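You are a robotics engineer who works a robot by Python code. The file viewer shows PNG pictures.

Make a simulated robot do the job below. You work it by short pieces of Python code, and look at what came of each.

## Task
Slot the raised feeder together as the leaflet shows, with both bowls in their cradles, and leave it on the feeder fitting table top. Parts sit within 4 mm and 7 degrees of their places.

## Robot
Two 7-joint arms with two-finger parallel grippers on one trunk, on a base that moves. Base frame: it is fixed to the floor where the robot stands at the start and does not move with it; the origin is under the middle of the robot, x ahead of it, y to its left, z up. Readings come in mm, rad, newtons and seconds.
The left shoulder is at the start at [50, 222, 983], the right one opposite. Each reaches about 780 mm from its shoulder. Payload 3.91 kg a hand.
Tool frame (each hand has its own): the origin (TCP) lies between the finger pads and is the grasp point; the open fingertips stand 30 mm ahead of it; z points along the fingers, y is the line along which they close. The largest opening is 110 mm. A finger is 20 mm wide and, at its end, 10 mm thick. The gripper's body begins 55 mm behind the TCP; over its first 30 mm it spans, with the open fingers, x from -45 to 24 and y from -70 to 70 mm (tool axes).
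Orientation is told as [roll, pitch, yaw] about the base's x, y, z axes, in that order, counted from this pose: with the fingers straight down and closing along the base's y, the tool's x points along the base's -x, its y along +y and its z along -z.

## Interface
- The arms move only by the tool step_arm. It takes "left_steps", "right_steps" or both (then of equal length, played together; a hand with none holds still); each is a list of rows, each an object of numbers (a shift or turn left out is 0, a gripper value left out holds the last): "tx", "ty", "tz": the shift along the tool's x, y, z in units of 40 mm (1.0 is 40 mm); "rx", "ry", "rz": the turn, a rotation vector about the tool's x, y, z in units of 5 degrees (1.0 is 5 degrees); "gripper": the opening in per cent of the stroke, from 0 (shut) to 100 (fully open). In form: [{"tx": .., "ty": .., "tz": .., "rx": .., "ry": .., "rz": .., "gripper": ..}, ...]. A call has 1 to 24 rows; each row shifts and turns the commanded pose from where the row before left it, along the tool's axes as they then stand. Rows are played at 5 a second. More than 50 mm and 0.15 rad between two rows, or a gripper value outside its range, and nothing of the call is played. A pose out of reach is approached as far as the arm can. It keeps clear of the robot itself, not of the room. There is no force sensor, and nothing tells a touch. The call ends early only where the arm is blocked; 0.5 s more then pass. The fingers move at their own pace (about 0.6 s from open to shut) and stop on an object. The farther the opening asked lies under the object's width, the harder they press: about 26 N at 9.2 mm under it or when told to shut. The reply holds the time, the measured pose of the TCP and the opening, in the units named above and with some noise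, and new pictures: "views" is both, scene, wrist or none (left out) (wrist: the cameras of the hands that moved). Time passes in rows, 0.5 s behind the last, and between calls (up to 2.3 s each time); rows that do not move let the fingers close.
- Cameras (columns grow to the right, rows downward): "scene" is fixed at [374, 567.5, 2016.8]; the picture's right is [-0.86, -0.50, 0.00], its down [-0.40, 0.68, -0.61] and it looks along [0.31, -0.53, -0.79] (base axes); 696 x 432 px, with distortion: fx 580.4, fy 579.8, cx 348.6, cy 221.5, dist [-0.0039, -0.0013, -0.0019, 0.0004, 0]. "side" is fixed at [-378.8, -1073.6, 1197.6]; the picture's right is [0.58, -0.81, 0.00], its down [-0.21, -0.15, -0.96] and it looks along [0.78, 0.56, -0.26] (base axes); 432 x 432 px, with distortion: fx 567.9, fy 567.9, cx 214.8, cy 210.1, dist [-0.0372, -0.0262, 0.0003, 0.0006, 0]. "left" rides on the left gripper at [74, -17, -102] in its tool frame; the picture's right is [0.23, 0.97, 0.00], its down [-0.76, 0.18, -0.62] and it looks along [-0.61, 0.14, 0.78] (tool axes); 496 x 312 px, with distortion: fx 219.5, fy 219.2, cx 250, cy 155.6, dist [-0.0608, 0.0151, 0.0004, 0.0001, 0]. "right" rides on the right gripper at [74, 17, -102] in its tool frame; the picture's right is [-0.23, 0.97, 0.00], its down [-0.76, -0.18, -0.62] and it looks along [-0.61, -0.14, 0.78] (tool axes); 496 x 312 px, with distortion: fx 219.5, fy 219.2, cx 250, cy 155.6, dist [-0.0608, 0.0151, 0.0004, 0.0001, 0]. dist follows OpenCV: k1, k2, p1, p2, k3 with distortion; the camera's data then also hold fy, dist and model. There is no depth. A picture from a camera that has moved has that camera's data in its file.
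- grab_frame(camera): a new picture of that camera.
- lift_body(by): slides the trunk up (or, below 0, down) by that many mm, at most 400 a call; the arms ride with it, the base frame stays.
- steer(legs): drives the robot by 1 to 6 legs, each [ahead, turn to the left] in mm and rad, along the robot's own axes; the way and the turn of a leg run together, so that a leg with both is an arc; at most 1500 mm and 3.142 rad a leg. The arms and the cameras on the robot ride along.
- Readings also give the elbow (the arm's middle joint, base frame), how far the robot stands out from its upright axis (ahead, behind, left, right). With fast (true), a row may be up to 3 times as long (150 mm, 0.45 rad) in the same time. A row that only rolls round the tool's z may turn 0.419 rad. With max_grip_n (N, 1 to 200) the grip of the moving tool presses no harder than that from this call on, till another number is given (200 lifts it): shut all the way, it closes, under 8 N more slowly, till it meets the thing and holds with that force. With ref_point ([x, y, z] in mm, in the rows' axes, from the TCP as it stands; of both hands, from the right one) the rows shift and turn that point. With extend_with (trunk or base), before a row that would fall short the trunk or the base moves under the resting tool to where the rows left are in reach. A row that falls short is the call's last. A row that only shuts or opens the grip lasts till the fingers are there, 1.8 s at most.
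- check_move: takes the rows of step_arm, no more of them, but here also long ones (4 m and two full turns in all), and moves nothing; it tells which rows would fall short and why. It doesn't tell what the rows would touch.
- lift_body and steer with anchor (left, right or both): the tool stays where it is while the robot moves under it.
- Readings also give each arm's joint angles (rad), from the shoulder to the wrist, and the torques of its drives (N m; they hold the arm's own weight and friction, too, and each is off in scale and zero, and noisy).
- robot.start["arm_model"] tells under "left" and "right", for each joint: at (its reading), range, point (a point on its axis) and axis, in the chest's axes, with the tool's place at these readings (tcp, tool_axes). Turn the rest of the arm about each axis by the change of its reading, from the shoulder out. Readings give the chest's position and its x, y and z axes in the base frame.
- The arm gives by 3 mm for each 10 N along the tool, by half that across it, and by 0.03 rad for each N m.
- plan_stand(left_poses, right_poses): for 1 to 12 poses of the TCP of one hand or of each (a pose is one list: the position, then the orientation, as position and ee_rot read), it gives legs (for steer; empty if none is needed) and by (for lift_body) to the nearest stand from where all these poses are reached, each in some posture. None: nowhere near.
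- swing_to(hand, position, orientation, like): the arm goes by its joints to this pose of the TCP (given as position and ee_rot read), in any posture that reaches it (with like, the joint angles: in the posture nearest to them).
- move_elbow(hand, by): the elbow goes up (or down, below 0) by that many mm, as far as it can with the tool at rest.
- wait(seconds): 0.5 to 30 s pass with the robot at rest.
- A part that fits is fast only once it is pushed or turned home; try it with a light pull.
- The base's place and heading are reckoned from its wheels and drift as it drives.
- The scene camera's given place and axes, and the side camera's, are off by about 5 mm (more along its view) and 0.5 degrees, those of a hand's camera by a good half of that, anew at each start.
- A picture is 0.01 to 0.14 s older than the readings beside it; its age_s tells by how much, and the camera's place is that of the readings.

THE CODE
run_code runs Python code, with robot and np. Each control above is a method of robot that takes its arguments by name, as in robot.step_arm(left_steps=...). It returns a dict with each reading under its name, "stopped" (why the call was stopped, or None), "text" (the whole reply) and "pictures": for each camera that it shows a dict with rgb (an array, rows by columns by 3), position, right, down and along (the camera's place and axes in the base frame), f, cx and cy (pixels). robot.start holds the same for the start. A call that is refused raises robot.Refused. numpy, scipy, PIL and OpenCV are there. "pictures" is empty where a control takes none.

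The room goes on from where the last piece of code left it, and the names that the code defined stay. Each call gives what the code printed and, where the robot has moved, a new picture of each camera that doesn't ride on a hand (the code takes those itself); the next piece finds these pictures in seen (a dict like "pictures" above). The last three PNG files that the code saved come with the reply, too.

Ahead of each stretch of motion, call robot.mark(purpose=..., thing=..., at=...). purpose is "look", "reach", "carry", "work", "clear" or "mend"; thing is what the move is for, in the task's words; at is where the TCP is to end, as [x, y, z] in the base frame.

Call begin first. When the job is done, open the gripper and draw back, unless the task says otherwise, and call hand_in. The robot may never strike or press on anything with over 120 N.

Request:
begin()

```text
The code runs in /workdir/runs/start0.
t: 0.0
left_position: [459.1, 71.2, 1054.8]
left_ee_rot: [-0.001, -0.001, 0.001]
left_width: 110.1
left_joint angles: [2.033, 0.267, -1.386, 1.175, -1.244, 2.011, -2.117]
left_joint torques: [12.62, 0.09, 2.65, -0.94, -0.15, -0.07, 0.02]
left_elbow: [311.2, 280.1, 1117.1]
right_position: [337.1, -376.1, 1073.0]
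right_ee_rot: [0.0, -0.001, -0.001]
right_width: 109.8
right_joint angles: [-0.082, 2.18, 0.546, 1.637, -0.895, 1.894, -2.761]
right_joint torques: [5.66, 8.8, 4.57, -2.77, 0.0, 0.01, -0.04]
right_elbow: [79.8, -460.2, 1161.4]
trunk travel left (down, up): [-225.0, 257.0]
robot x, y, heading: [-0.5, -3.5, -0.001]
stands out: [507.0, 293.0, 350.0, 531.0]
chest position: [0.7, -1.1, 982.9]
chest axes: [[1.0, 0.0, 0.0], [0.0, 1.0, 0.0], [0.0, 0.0, 1.0]]
at 0 s; pictures: scene, side
```

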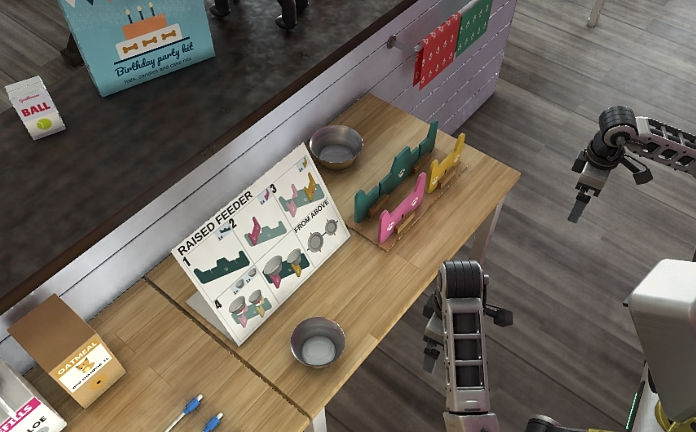

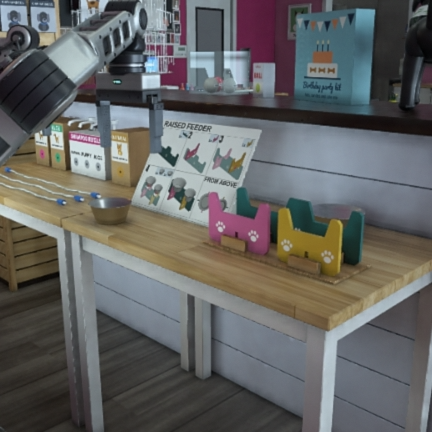

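```python
from PIL import Image
import cv2, json
print(robot.start.keys())
P={}
for c in ['scene','side','left','right']:
    r=robot.grab_frame(camera=c)
    p=r['pictures'][c]; P[c]=p
    print(c,{k:v for k,v in p.items() if k!='rgb'})
def up(img,box,s,name):
    x0,y0,x1,y1=box
    im=Image.fromarray(img[y0:y1,x0:x1]).resize(((x1-x0)*s,(y1-y0)*s),Image.BICUBIC)
    im.save(name)
up(P['scene']['rgb'],(160,130,370,350),5,'a.png')
up(P['left']['rgb'],(0,0,496,312),2,'b.png')
up(P['right']['rgb'],(0,0,496,312),2,'c.png')
print(robot.start['arm_model'])
```

```text
dict_keys(['stopped', 'text', 't', 'left_position', 'left_ee_rot', 'left_width', 'left_joint angles', 'left_joint torques', 'left_elbow', 'right_position', 'right_ee_rot', 'right_width', 'right_joint angles', 'right_joint torques', 'right_elbow', 'trunk travel left (down, up)', 'robot x, y, heading', 'stands out', 'chest position', 'chest axes', 'pictures', 'arm_model'])
scene {'position': array([ 374. ,  567.5, 2016.8]), 'right': array([-0.8636, -0.5042,  0.    ]), 'down': array([-0.3999,  0.6849, -0.6091]), 'along': array([ 0.3071, -0.526 , -0.7931]), 'f': 580.4, 'cx': 348.6, 'cy': 221.5, 'fy': 579.8, 'dist': array([-0.0039, -0.0013, -0.0019,  0.0004,  0.    ]), 'model': 'radial', 'age_s': 0.083}
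side {'position': array([ -378.8, -1073.6,  1197.6]), 'right': array([ 0.5836, -0.812 ,  0.    ]), 'down': array([-0.2149, -0.1545, -0.9643]), 'along': array([ 0.7831,  0.5628, -0.2647]), 'f': 567.9, 'cx': 214.8, 'cy': 210.1, 'fy': 567.9, 'dist': array([-0.0372, -0.0262,  0.0003,  0.0006,  0.    ]), 'model': 'radial', 'age_s': 0.099}
left {'position': array([ 386.8,   54.3, 1158. ]), 'right': array([-2.281e-01,  9.737e-01, -2.000e-04]), 'down': array([0.7612, 0.1785, 0.6234]), 'along': array([ 0.607 ,  0.142 , -0.7819]), 'f': 219.5, 'cx': 250.0, 'cy': 155.6, 'fy': 219.2, 'dist': array([-0.0608,  0.0151,  0.0004,  0.0001,  0.    ]), 'model': 'radial', 'age_s': 0.041}
right {'position': array([ 262.5, -356.9, 1177.2]), 'right': array([ 2.278e-01,  9.737e-01, -4.000e-04]), 'down': array([ 0.7621, -0.178 ,  0.6224]), 'along': array([ 0.606 , -0.1421, -0.7826]), 'f': 219.5, 'cx': 250.0, 'cy': 155.6, 'fy': 219.2, 'dist': array([-0.0608,  0.0151,  0.0004,  0.0001,  0.    ]), 'model': 'radial', 'age_s': 0.036}
{'left': {'at': [2.03401, 0.26686, -1.38527, 1.17513, -1.24529, 2.00992, -2.11761], 'range': [[-1.15192, 2.96706], [-0.40143, 2.56563], [-2.56563, 2.56563], [0.03491, 2.51327], [-2.86234, 2.86234], [-2.00713, 2.00713], [-3.00197, 3.00197]], 'point': [[50.0, 157.8, 0.0], [50.0, 222.2, 0.0], [127.0, 245.8, 38.5], [309.8, 281.8, 133.9], [368.0, 222.7, 178.8], [460.1, 71.3, 262.1], [460.1, 71.3, 207.1]], 'axis': [[0.0, -1.0, 0.0], [-0.4468, 0.0, 0.8947], [-0.863, -0.2637, -0.4309], [0.4826, -0.1779, -0.8576], [-0.4705, 0.7732, -0.4252], [0.8543, 0.5199, 0.0], [0.0, 0.0, 1.0]], 'slides': [False, False, False, False, False, False, False], 'tcp': [460.1, 71.3, 72.1], 'tool_axes': [[-1.0, 0.0001, 0.0], [0.0001, 1.0, 0.0], [0.0, 0.0, -1.0]]}, 'right': {'at': [-0.08168, 2.17992, 0.54681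, 1.63677, -0.89588, 1.89368, -2.76146], 'range': [[-1.15192, 2.96706], [-0.40143, 2.56563], [-2.56563, 2.56563], [0.03491, 2.51327], [-2.86234, 2.86234], [-2.00713, 2.00713], [-3.00197, 3.00197]], 'point': [[50.0, -157.8, 0.0], [50.0, -222.2, 0.0], [54.2, -295.5, 50.9], [81.6, -460.4, 176.8], [164.9, -444.0, 217.9], [337.5, -375.2, 280.0], [337.4, -375.2, 225.0]], 'axis': [[0.0, -1.0, 0.0], [-0.9967, 0.0, 0.0815], [0.0466, -0.8201, 0.5703], [-0.4612, 0.4888, 0.7406], [0.8811, 0.351, 0.317], [-0.3702, 0.929, 0.0002], [-0.0003, 0.0, -1.0]], 'slides': [False, False, False, False, False, False, False], 'tcp': [337.4, -375.2, 90.0], 'tool_axes': [[-1.0, 0.0009, 0.0003], [0.0009, 1.0, 0.0], [-0.0003, 0.0, -1.0]]}}
at 0 s; pictures: a.png, b.png, c.png
```

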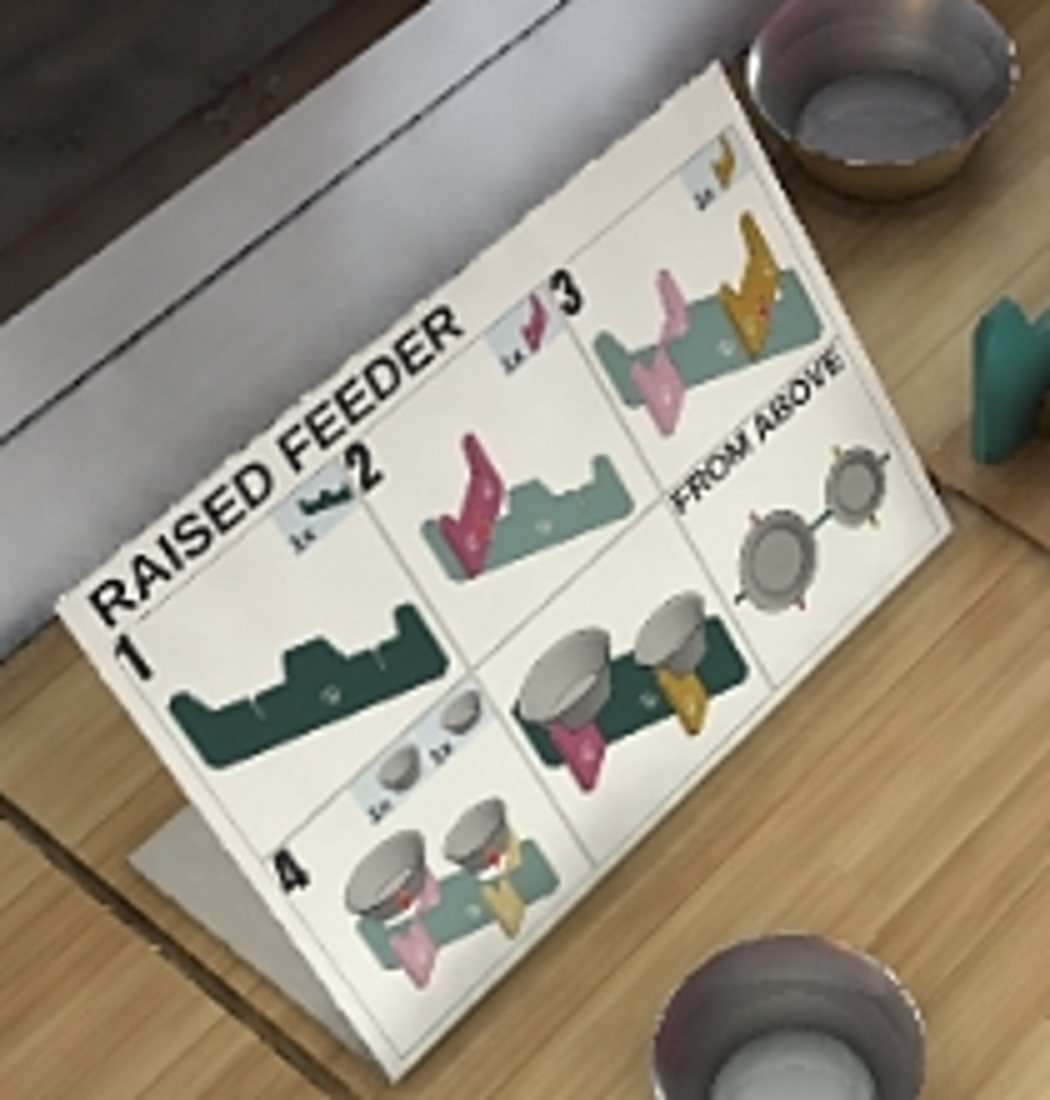

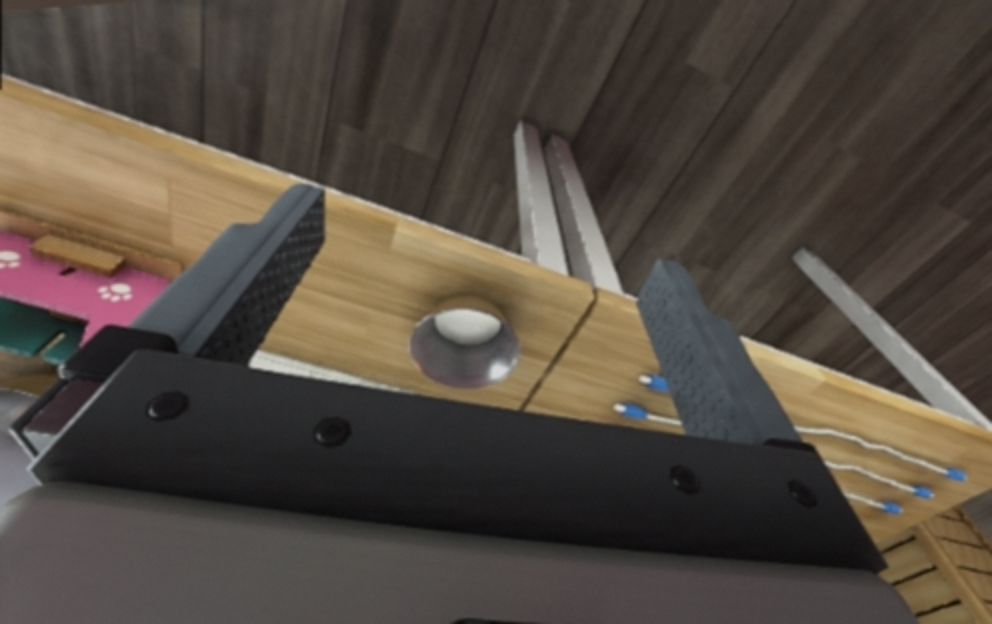

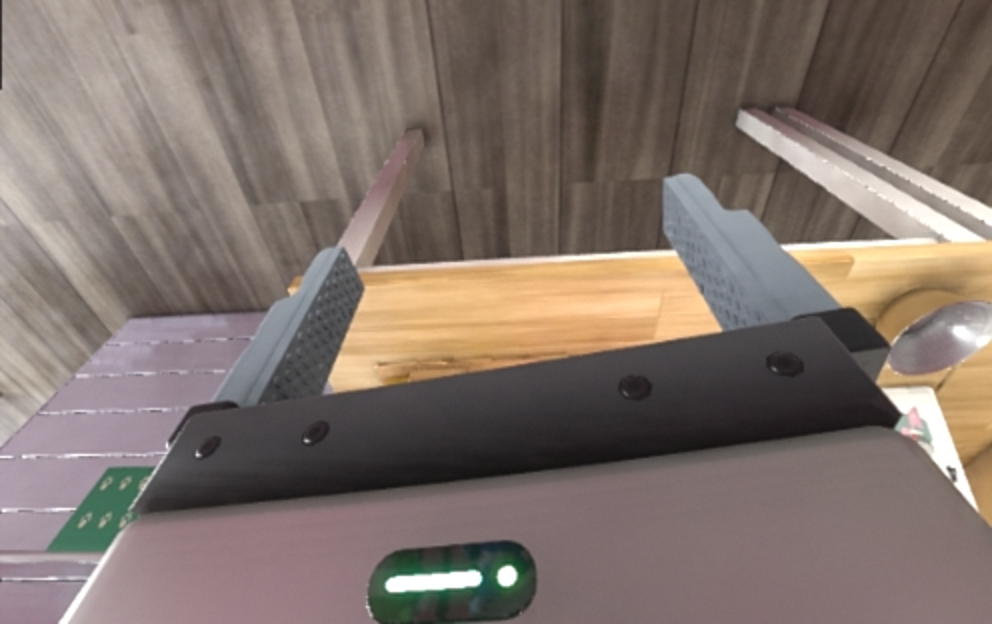

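```python
def avg(c,n=8):
    ims=[]
    for i in range(n):
        p=robot.grab_frame(camera=c)['pictures'][c]; ims.append(p['rgb'].astype(float))
    p=dict(p); p['rgb']=np.clip(np.mean(ims,0)+.5,0,255).astype(np.uint8); return p
S0=avg('scene'); D0=avg('side')
def up(img,box,s,name,grid=None):
    x0,y0,x1,y1=box
    im=cv2.resize(img[y0:y1,x0:x1],None,fx=s,fy=s,interpolation=cv2.INTER_CUBIC)
    if grid:
        im=im.copy()
        for x in range((x0//grid+1)*grid,x1,grid):
            X=int((x-x0+.5)*s); cv2.line(im,(X,0),(X,12),(255,0,0),1); cv2.putText(im,str(x),(X-12,24),0,.4,(255,0,0),1)
        for y in range((y0//grid+1)*grid,y1,grid):
            Y=int((y-y0+.5)*s); cv2.line(im,(0,Y),(12,Y),(255,0,0),1); cv2.putText(im,str(y),(14,Y+4),0,.4,(255,0,0),1)
    if name: Image.fromarray(im).save(name)
    return im
up(S0['rgb'],(300,105,490,265),6,'a.png',10)
up(D0['rgb'],(190,170,380,300),6,'b.png',10)
up(D0['rgb'],(120,110,280,240),7,'c.png',10)
```

```text
at 0 s; pictures: a.png, b.png, c.png
```

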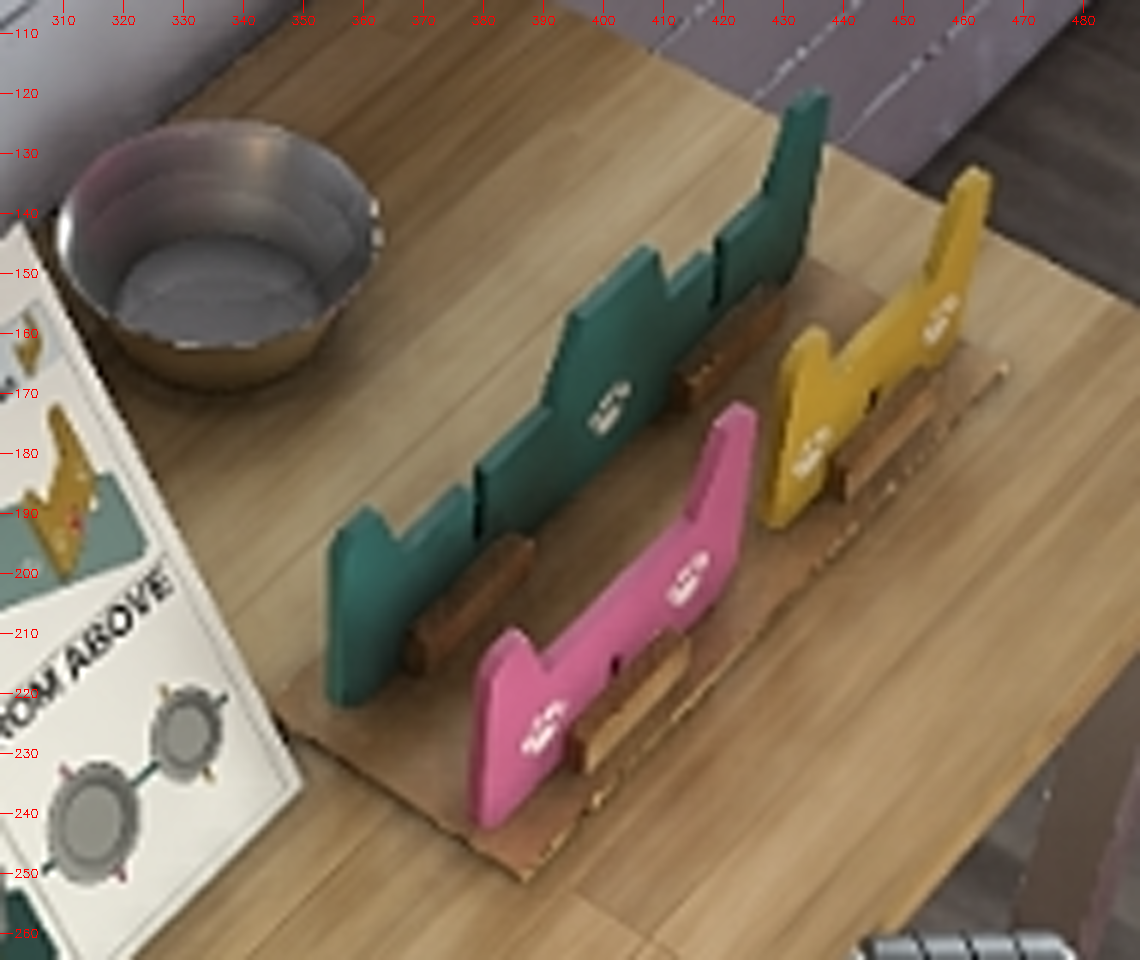

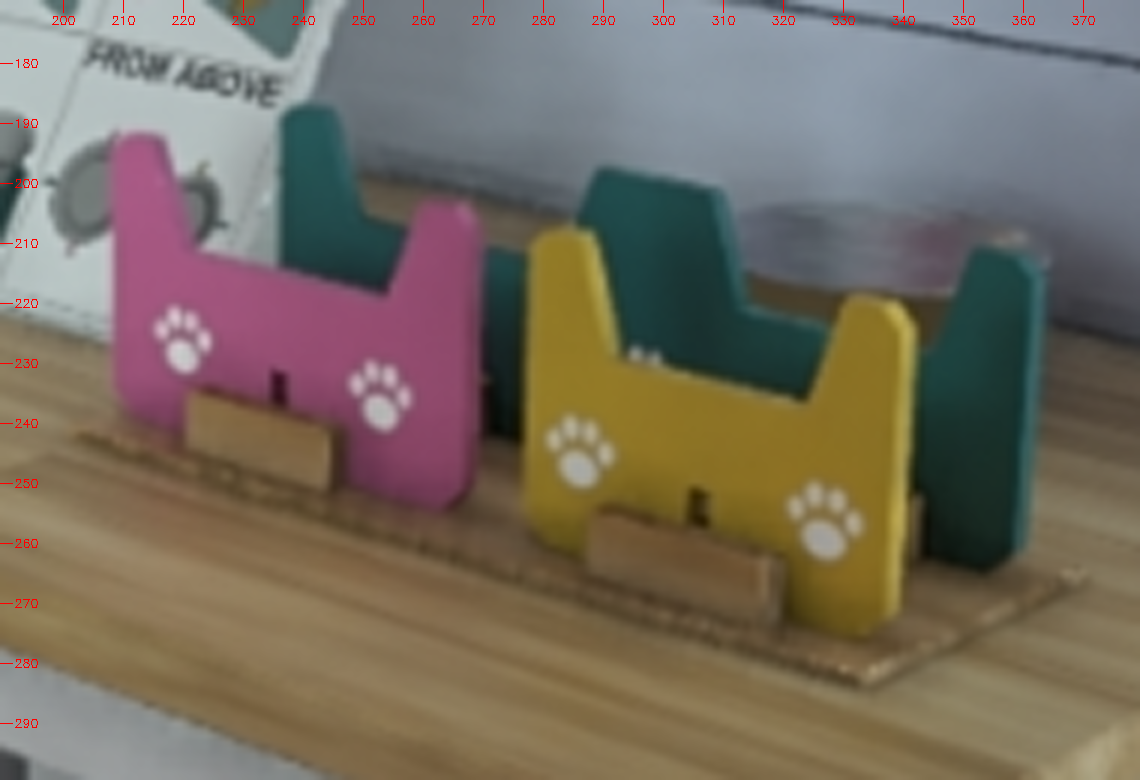

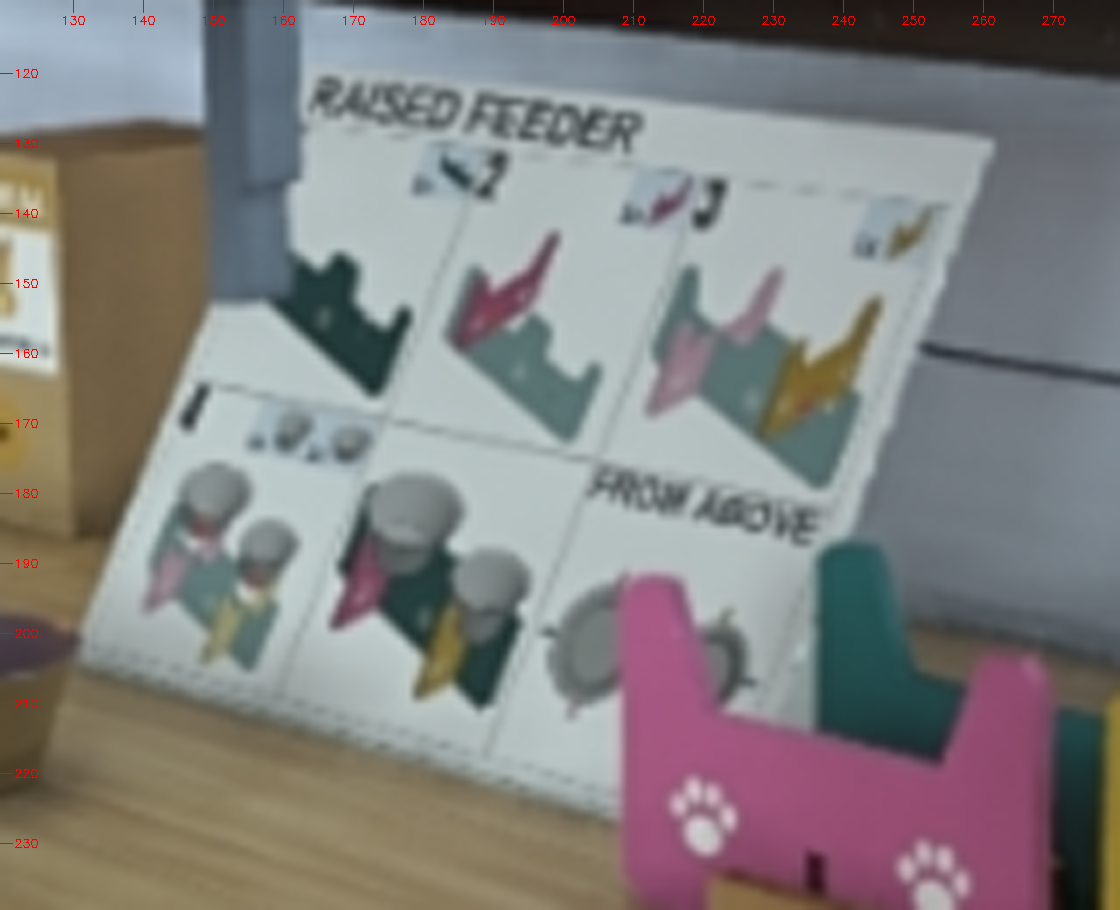

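```python
from scipy.spatial.transform import Rotation as Rot
from scipy.optimize import least_squares
np.set_printoptions(precision=1,suppress=True,linewidth=150)
def camR(p):
    M=np.array([p['right'],p['down'],p['along']],float)
    U,_,Vt=np.linalg.svd(M); return U@Vt
def K(p): return np.array([[p['f'],0,p['cx']],[0,p['fy'],p['cy']],[0,0,1.]])
def proj(p,X):
    X=np.atleast_2d(np.array(X,float))
    Y=(X-p['position'])@camR(p).T
    x=Y[:,0]/Y[:,2]; y=Y[:,1]/Y[:,2]; k1,k2,p1,p2,k3=p['dist']; r2=x*x+y*y
    d=1+k1*r2+k2*r2*r2+k3*r2**3
    xd=x*d+2*p1*x*y+p2*(r2+2*x*x); yd=y*d+p1*(r2+2*y*y)+2*p2*x*y
    return np.stack([p['f']*xd+p['cx'],p['fy']*yd+p['cy']],1)
def ray(p,uv):
    n=cv2.undistortPointsIter(np.array(uv,float).reshape(1,1,2),K(p),np.array(p['dist'],float),None,None,(3,50,1e-9)).ravel()
    d=camR(p).T@np.array([n[0],n[1],1.]); return np.array(p['position'],float),d/np.linalg.norm(d)
def hit(p,uv,z=None,n=None,o=None):
    c,d=ray(p,uv)
    if z is not None: n=np.array([0,0,1.]); o=np.array([0,0,z])
    return c+d*((np.array(o)-c)@n)/(d@n)
def tri(*obs):
    A=np.zeros((3,3)); b=np.zeros(3)
    for p,uv in obs:
        c,d=ray(p,uv); M=np.eye(3)-np.outer(d,d); A+=M; b+=M@c
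    X=np.linalg.solve(A,b)
    return X,[ (proj(p,X)[0]-uv).round(1) for p,uv in obs]
def sc(x,y): return (300+x/6-.5,105+y/6-.5)
def sd(x,y): return (190+x/6-.5,170+y/6-.5)
pts={'pinkL top':(sc(503,640),sd(140,133)),'pinkR top':(sc(737,411),sd(447,202)),
'yelL top':(sc(810,335),sd(565,228)),'yelR top':(sc(972,176),sd(877,298)),
'grnL top':(sc(355,518),sd(312,104)),'grnR top':(sc(810,96),sd(1003,250)),
'grnM L':(sc(577,317),sd(600,168)),'grnM R':(sc(648,250),sd(718,188)),
'pink paw L':(sc(545,727),sd(183,341)),'pink paw R':(sc(689,578),sd(380,396)),
'yel paw L':(sc(813,451),sd(579,451)),'yel paw R':(sc(940,320),sd(824,521)),
'pink slot':(sc(616,660),sd(280,372)),'yel slot':(sc(874,393),sd(700,490)),
'rack FL':(sc(525,878),sd(72,434)),'rack FR':(sc(1008,368),sd(868,678)),
'leaf TR':((303.5,142),(261,129.5)),'leaf BL':((238,346),(130,204)),
'table FR':((521,172),(328,319))}
for k,(a,b) in pts.items(): print(k,*tri((S0,a),(D0,b)))
up(S0['rgb'],(140,80,540,432),3,'a.png',20)
up(D0['rgb'],(0,130,432,432),3,'b.png',20)
```

```text
pinkL top [ 754.1 -260.3  867.6] [array([0.6, 2.8]), array([ 2.3, -1.8])]
pinkR top [ 726.2 -426.2  868.8] [array([0.4, 2.5]), array([ 2.2, -1.9])]
yelL top [ 717.6 -483.1  869.6] [array([0.4, 2.6]), array([ 2.4, -2.1])]
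yelR top [ 697.3 -616.7  868.8] [array([0.2, 1.9]), array([ 1.9, -1.8])]
grnL top [ 842.1 -288.4  867.2] [array([0.5, 2.5]), array([ 1.9, -1.6])]
grnR top [ 785.9 -627.4  868.5] [array([0.1, 2.1]), array([ 2. , -1.9])]
grnM L [ 815.4 -444.1  866.5] [array([0.3, 2.2]), array([ 1.9, -1.7])]
grnM R [ 807.7 -499.4  867.1] [array([0.2, 1.7]), array([ 1.4, -1.3])]
pink paw L [ 743.9 -288.9  783. ] [array([0.6, 2.2]), array([ 1.9, -1.4])]
pink paw R [ 726.6 -397.   783.9] [array([0.5, 2.2]), array([ 2.1, -1.6])]
yel paw L [ 710.7 -495.3  784.8] [array([0.4, 2.1]), array([ 2.1, -1.7])]
yel paw R [ 693.9 -603.6  784.7] [array([0.3, 2.1]), array([ 2.1, -1.8])]
pink slot [ 735.8 -341.8  780.4] [array([0.4, 1.7]), array([ 1.5, -1.2])]
yel slot [ 703.5 -548.5  781.2] [array([0.3, 1.5]), array([ 1.6, -1.3])]
rack FL [ 726.6 -242.7  737. ] [array([0.6, 1.9]), array([ 1.7, -1.2])]
rack FR [ 664.2 -635.   740.6] [array([0.2, 1.3]), array([ 1.5, -1.2])]
leaf TR [ 983.5 -257.8 1000.1] [array([0.3, 2.4]), array([ 1.5, -1.5])]
leaf BL [904.2 179.6 734.4] [array([0.8, 2.4]), array([ 1.6, -0.9])]
table FR [ 515.8 -693.   735.3] [array([0.5, 2.5]), array([ 3.2, -2.5])]
at 0 s; pictures: a.png, b.png
```

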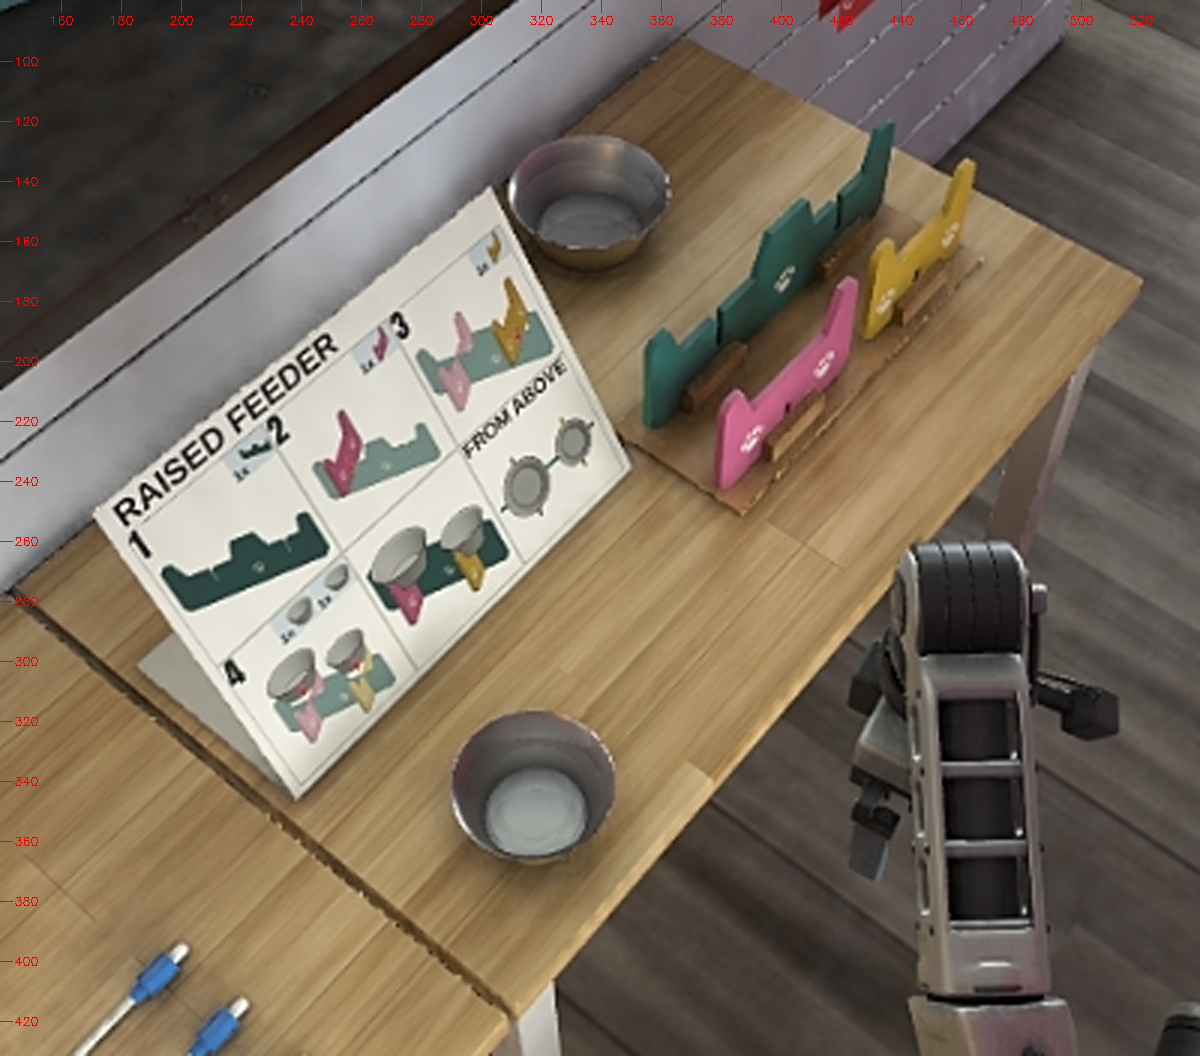

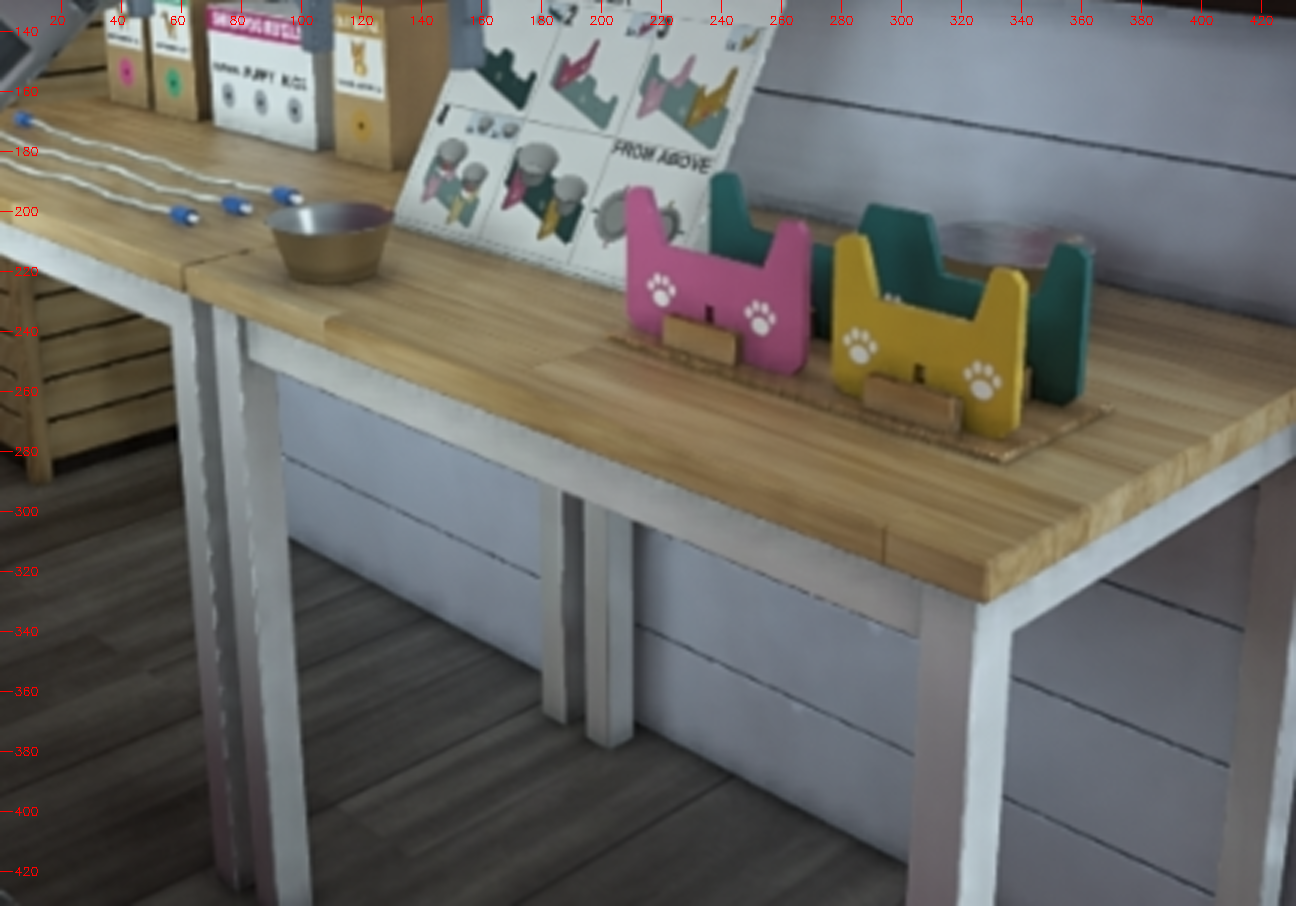

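```python
def rectify(p,o,u,v,ur,vr,s,name=None,grid=50):
    o,u,v=[np.array(a,float) for a in (o,u,v)]
    U=np.arange(ur[0],ur[1],1/s); V=np.arange(vr[1],vr[0],-1/s)
    UU,VV=np.meshgrid(U,V)
    X=o+UU[...,None]*u+VV[...,None]*v
    uv=proj(p,X.reshape(-1,3)).reshape(len(V),len(U),2).astype(np.float32)
    im=cv2.remap(p['rgb'],uv[...,0],uv[...,1],cv2.INTER_CUBIC)
    if grid:
        ov=im.copy()
        for a in range(int(np.ceil(ur[0]/grid))*grid,int(ur[1]),grid):
            x=int(round((a-ur[0])*s)); cv2.line(ov,(x,0),(x,im.shape[0]),(0,255,255),1); cv2.putText(im,str(a),(x+2,12),0,.4,(255,0,0),1);cv2.putText(ov,str(a),(x+2,12),0,.4,(255,0,0),1)
        for a in range(int(np.ceil(vr[0]/grid))*grid,int(vr[1]),grid):
            y=int(round((vr[1]-a)*s)); cv2.line(ov,(0,y),(im.shape[1],y),(0,255,255),1); cv2.putText(im,str(a),(2,y-2),0,.4,(255,0,0),1);cv2.putText(ov,str(a),(2,y-2),0,.4,(255,0,0),1)
        im=(im*.75+ov*.25).astype(np.uint8)
    if name: Image.fromarray(im).save(name)
    return im
rectify(S0,(0,0,735),(0,-1,0),(1,0,0),(-350,850),(400,1250),1,'a.png')
# leaflet
c=np.float32([[171.3,250.3],[303.5,142],[350,235],[238.3,346]])
H=cv2.getPerspectiveTransform(c,np.float32([[0,0],[1260,0],[1260,890],[0,890]]))
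Image.fromarray(cv2.warpPerspective(S0['rgb'],H,(1260,890),flags=cv2.INTER_CUBIC)).save('b.png')
up(S0['rgb'],(540,80,696,432),3,'c.png',20)
for k,uv in {'FR':(520.5,173),'FL':(311,418),'BR':(369,92),'BL':(145,276),'leafBR':(350,235),'leafBL':(238.3,346)}.items(): print(k,hit(S0,uv,735))
```

```text
FR [ 520.4 -697.4  735. ]
FL [665.4 233.5 735. ]
BR [1087.8 -791.   735. ]
BL [1237.1  139.1  735. ]
leafBR [ 843.5 -244.3  735. ]
leafBL [908.6 175.4 735. ]
at 0 s; pictures: a.png, b.png, c.png
```

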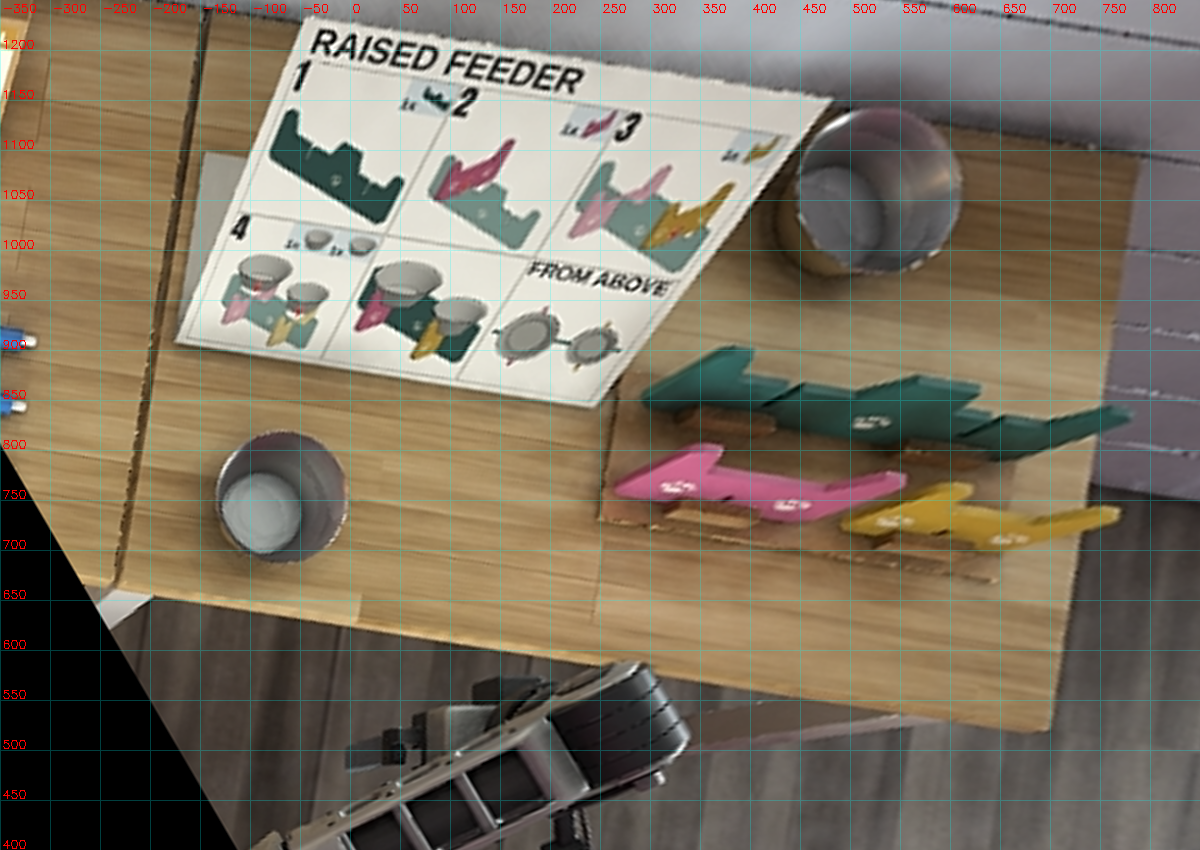

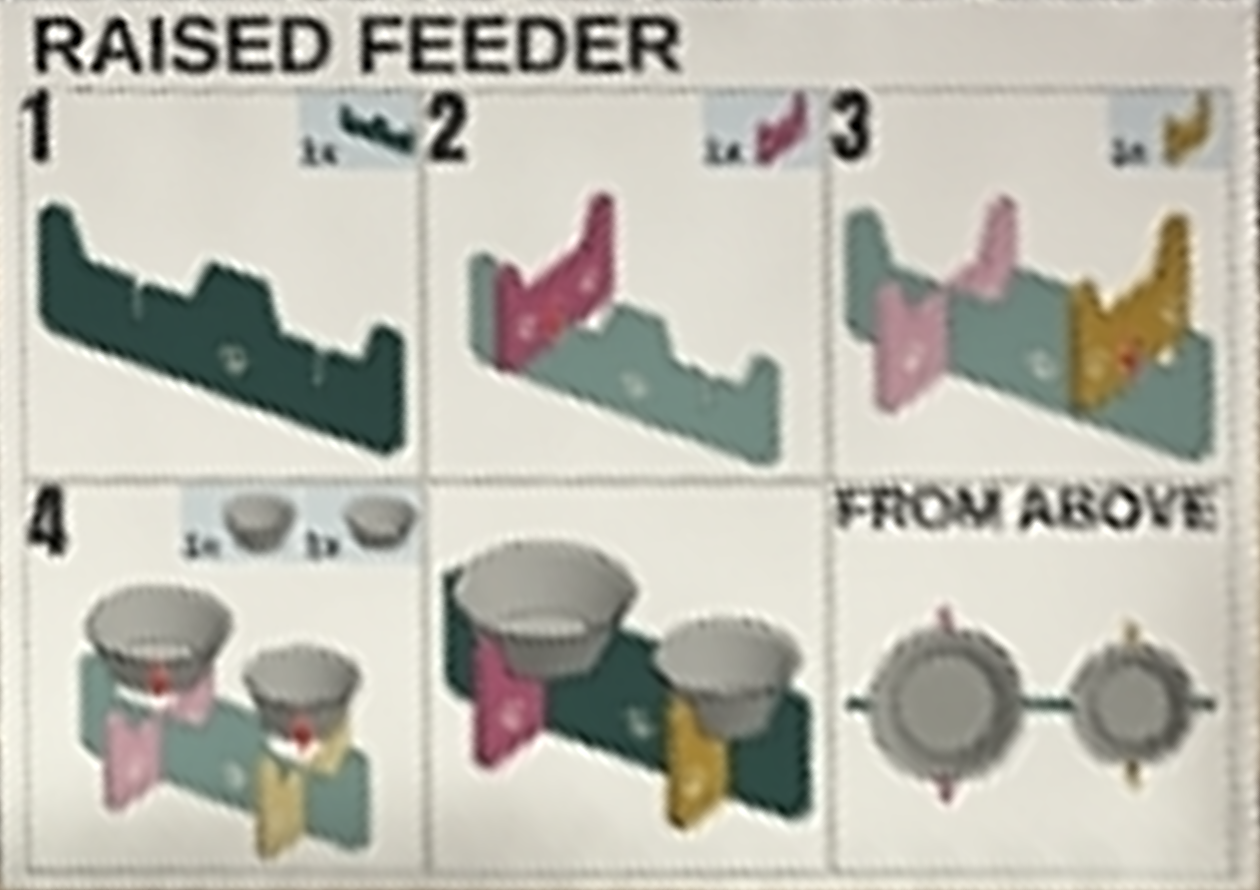

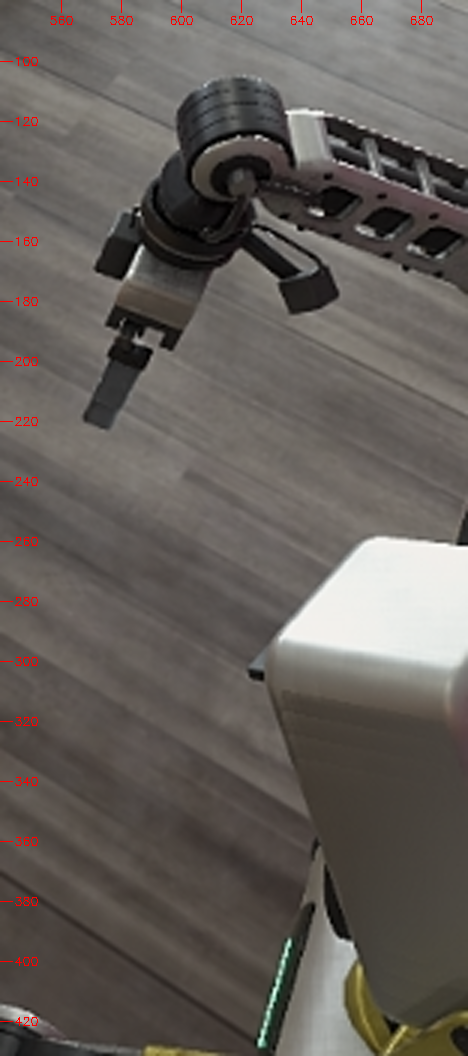

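```python
for z in (1000,1100,1200,1300,1400):
    print(z,hit(S0,(663,258),z),hit(S0,(630,294),z),hit(S0,(623,304),z))
for z in (100,200,300,400,500,600,700):
    print(z,hit(S0,(636,392),z),hit(S0,(626,428),z),hit(S0,(644,360),z))
T0=np.array([665.4,233.5,735.]); th=np.radians(-8.85)
B=np.array([np.cos(th),np.sin(th),0]); A=np.array([np.sin(th),-np.cos(th),0]); Z=np.array([0,0,1.])
def tab(X): X=np.array(X)-T0; return np.array([X@A,X@B,X@Z])
for k,(a,b) in pts.items(): print(k,tab(tri((S0,a),(D0,b))[0]))
i1=rectify(S0,T0+B*245,A,Z,(450,900),(-20,160),2.6,grid=20)
i2=rectify(D0,T0+B*245,A,Z,(450,900),(-20,160),2.6,grid=20)
Image.fromarray(np.vstack([i1,i2])).save('a.png')
i1=rectify(S0,T0+B*158,A,Z,(450,900),(-20,160),2.6,grid=20)
i2=rectify(D0,T0+B*158,A,Z,(450,900),(-20,160),2.6,grid=20)
Image.fromarray(np.vstack([i1,i2])).save('b.png')
rp=np.array(robot.start['right_position']); 
rectify(S0,rp+np.array([0,0,0]),(1,0,0),Z,(-160,140),(-80,300),2.5,'c.png',grid=20)
```

```text
1000 [ 146.  -356.4 1000. ] [ 184.3 -233.  1000. ] [ 190.6 -202.7 1000. ]
1100 [ 168.4 -265.5 1100. ] [ 203.  -154.3 1100. ] [ 208.7 -127.  1100. ]
1200 [ 190.8 -174.7 1200. ] [ 221.6  -75.5 1200. ] [ 226.7  -51.2 1200. ]
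1300 [ 213.3  -83.8 1300. ] [ 240.3    3.2 1300. ] [ 244.7   24.5 1300. ]
1400 [ 235.7    7.1 1400. ] [ 258.9   81.9 1400. ] [ 262.8  100.3 1400. ]
100 [ -97.7 -563.   100. ] [ -99.3 -423.2  100. ] [ -93.5 -695.2  100. ]
200 [ -73.1 -504.1  200. ] [ -74.6 -371.5  200. ] [ -69.1 -629.3  200. ]
300 [ -48.5 -445.1  300. ] [ -49.9 -319.8  300. ] [ -44.7 -563.4  300. ]
400 [ -23.9 -386.1  400. ] [ -25.2 -268.1  400. ] [ -20.4 -497.6  400. ]
500 [   0.7 -327.1  500. ] [  -0.5 -216.4  500. ] [   4.  -431.7  500. ]
600 [  25.3 -268.1  600. ] [  24.2 -164.7  600. ] [  28.4 -365.8  600. ]
700 [  49.9 -209.2  700. ] [  48.9 -113.1  700. ] [  52.8 -299.9  700. ]
pinkL top [474.3 163.6 132.6]
pinkR top [642.5 161.6 133.8]
yelL top [700.  161.8 134.6]
yelR top [835.2 162.3 133.8]
grnL top [488.5 254.9 132.2]
grnR top [832.1 251.5 133.5]
grnM L [646.4 252.4 131.5]
grnM R [702.3 253.4 132.1]
pink paw L [504.1 157.9  48. ]
pink paw R [613.6 157.5  48.9]
yel paw L [713.2 156.9  49.8]
yel paw R [822.7 157.   49.7]
pink slot [557.6 158.1  45.4]
yel slot [766.9 157.9  46.2]
rack FL [461.1 133.7   2. ]
rack FR [858.3 132.4   5.6]
leaf TR [436.5 389.9 265.1]
leaf BL [ 16.5 244.3  -0.6]
table FR [938.5  -5.3   0.3]
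at 0 s; pictures: a.png, b.png, c.png
```

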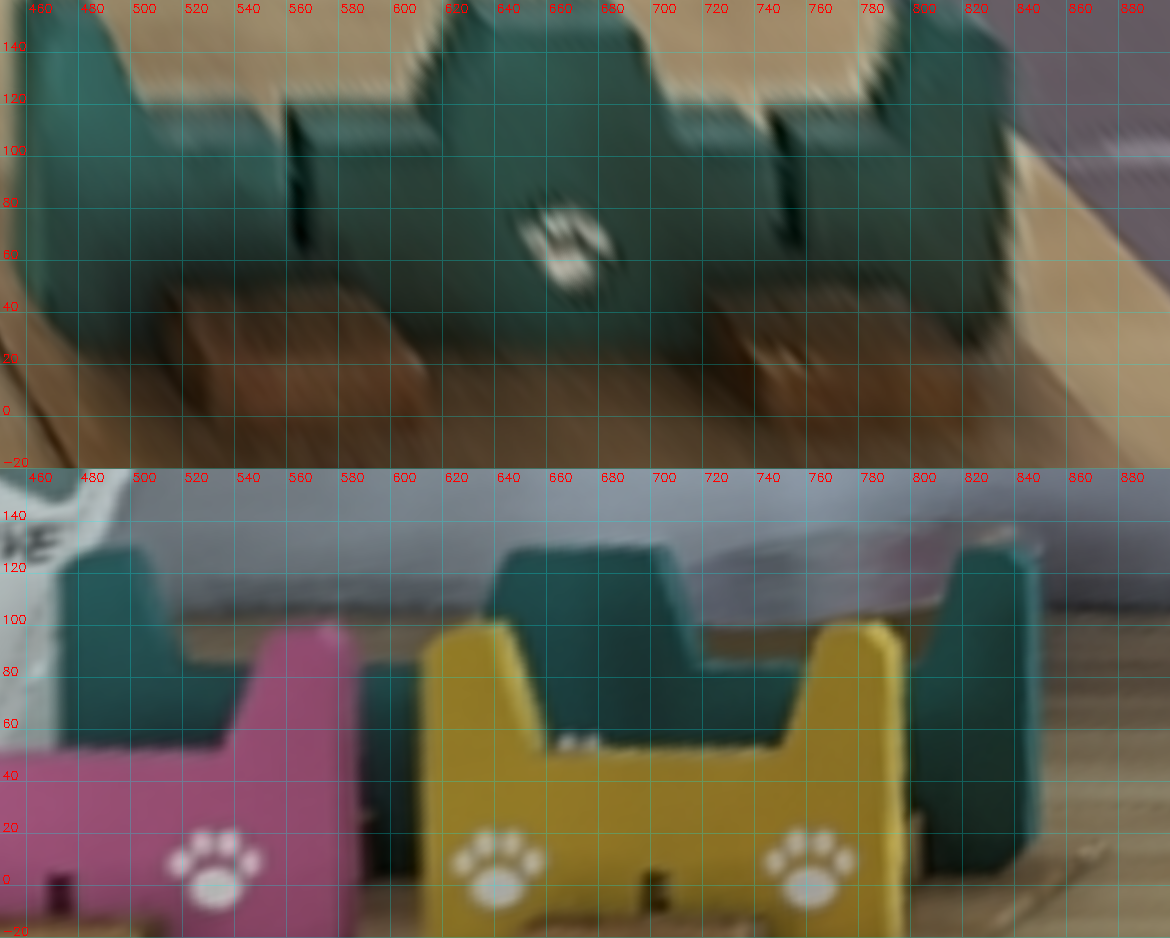

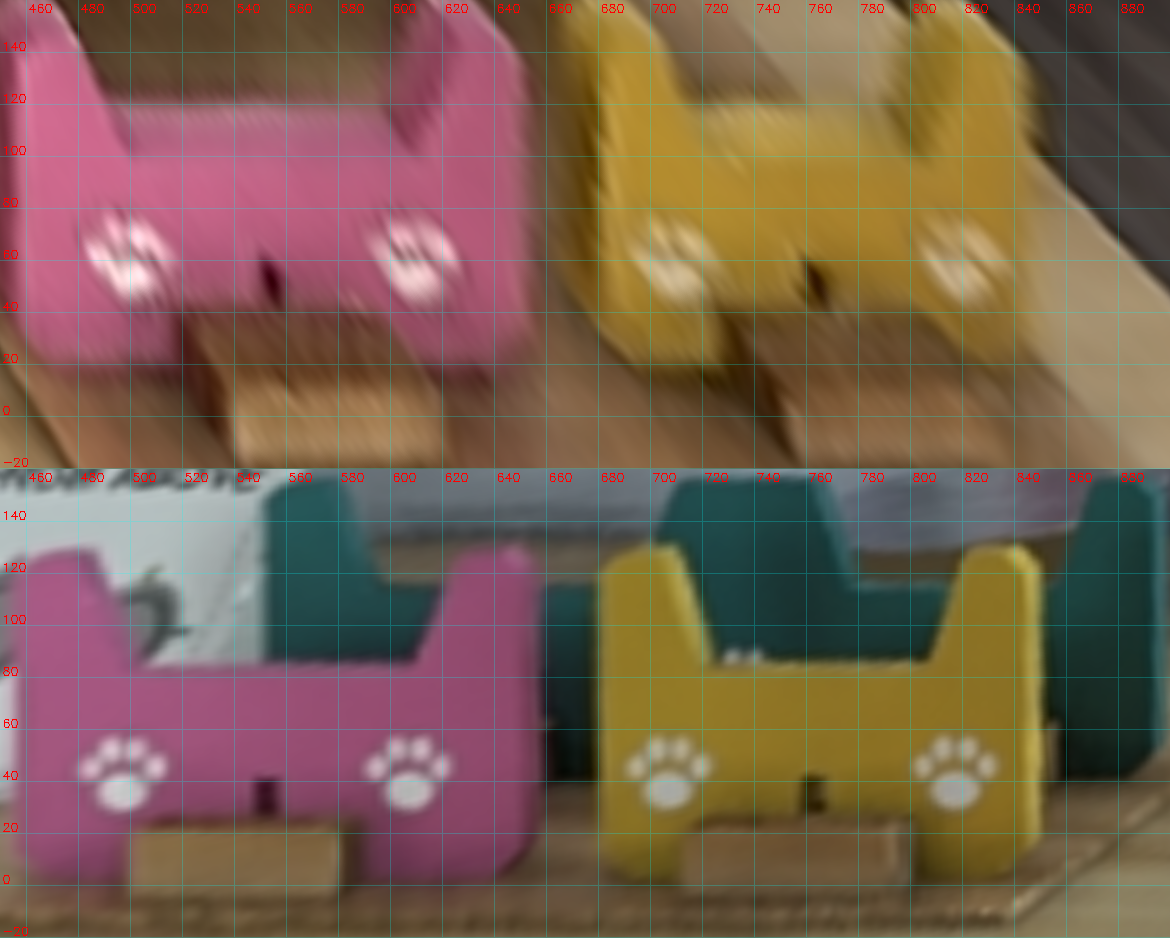

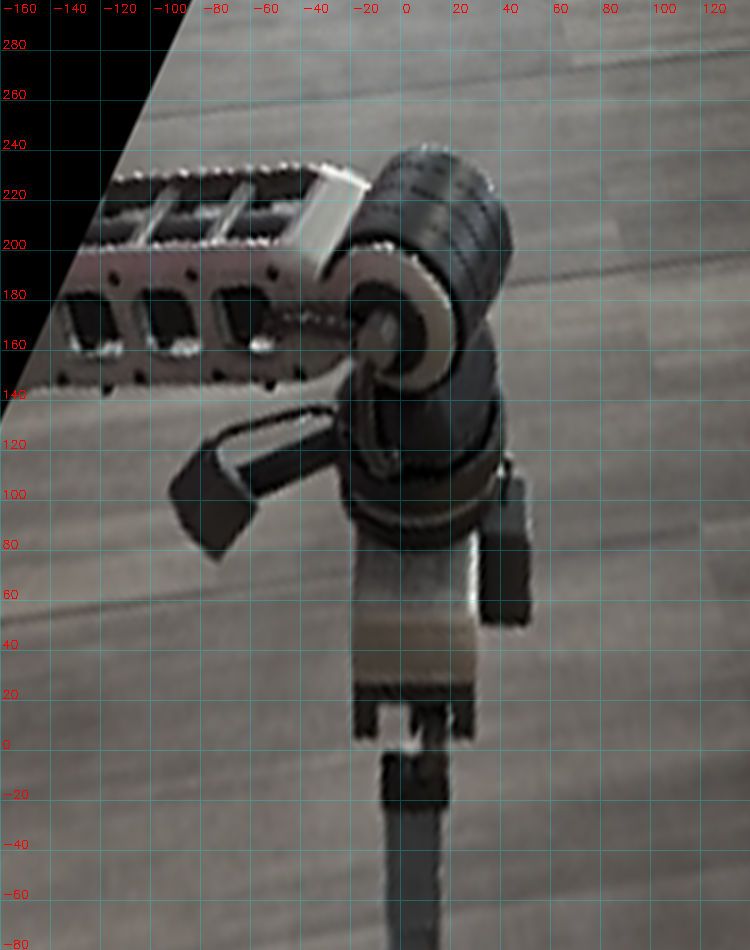

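```python
up(S0['rgb'],(280,305,355,378),12,'a.png',5)
up(S0['rgb'],(300,115,372,178),12,'b.png',5)
up(D0['rgb'],(80,185,140,232),16,'c.png',5)
def segd(p,q,X):
    d=q-p; t=np.clip((X-p)@d/(d@d),0,1); return np.linalg.norm(X-p-t*d)
def clear(v,flip=False,show=False):
    a,b,an=v; g=np.array([np.cos(an),np.sin(an)]); n=np.array([-g[1],g[0]]); c=np.array([a,b])
    if flip: g=-g
    segs=[(c-186*g,c+186*g),(c-89*g-98*n,c-89*g+98*n),(c+101*g-84*n,c+101*g+84*n)]
    X=np.vstack([np.linspace(p,q,60) for p,q in segs])
    bowl=np.linalg.norm(X-[132,96],axis=1).min()-62-4.5
    leaf=(247-X[:,1]).min()-2
    edge=X[:,1].min()+12   # chamfered feet
    rack=np.max(np.stack([463-X[:,0],135-X[:,1]]),0).min()-4.5
    if show: print('bowl,leaf,edge,rack',np.array([bowl,leaf,edge,rack]),[ (p.round(),q.round()) for p,q in segs])
    return min(bowl,leaf,edge,rack)
from scipy.optimize import differential_evolution as de
for flip in (False,True):
    for rng in ((-1.2,0),(0,1.2)):
        r=de(lambda v:-clear(v,flip),[(200,600),(40,220),rng],seed=1,tol=1e-4)
        print(flip,r.x[:2],np.degrees(r.x[2]),-r.fun); clear(r.x,flip,True)
```

```text
False [324.1 111.8] -19.10374766099373 11.420024549991822
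bowl,leaf,edge,rack [11.4 11.4 11.4 11.4] [(array([148., 173.]), array([500.,  51.])), (array([208.,  48.]), array([272., 234.])), (array([392.,  -1.]), array([447., 158.]))]
False [299.6 120.4] 31.47364884198481 0.22717775385306993
bowl,leaf,edge,rack [0.2 0.2 2.3 0.2] [(array([141.,  23.]), array([458., 218.])), (array([275., -10.]), array([173., 158.])), (array([430., 101.]), array([342., 245.]))]
True [331.1 121.5] -16.437752793986768 14.336806746235155
bowl,leaf,edge,rack [14.3 14.3 14.3 14.3] [(array([509.,  69.]), array([153., 174.])), (array([389.,   2.]), array([444., 190.])), (array([210.,  70.]), array([258., 231.]))]
True [372.3  92.5] 10.888134307842924 2.8999356075937044
bowl,leaf,edge,rack [ 2.9 39.5  2.9  2.9] [(array([555., 128.]), array([190.,  57.])), (array([478.,  13.]), array([441., 206.])), (array([289.,  -9.]), array([257., 156.]))]
at 0 s; pictures: a.png, b.png, c.png
```

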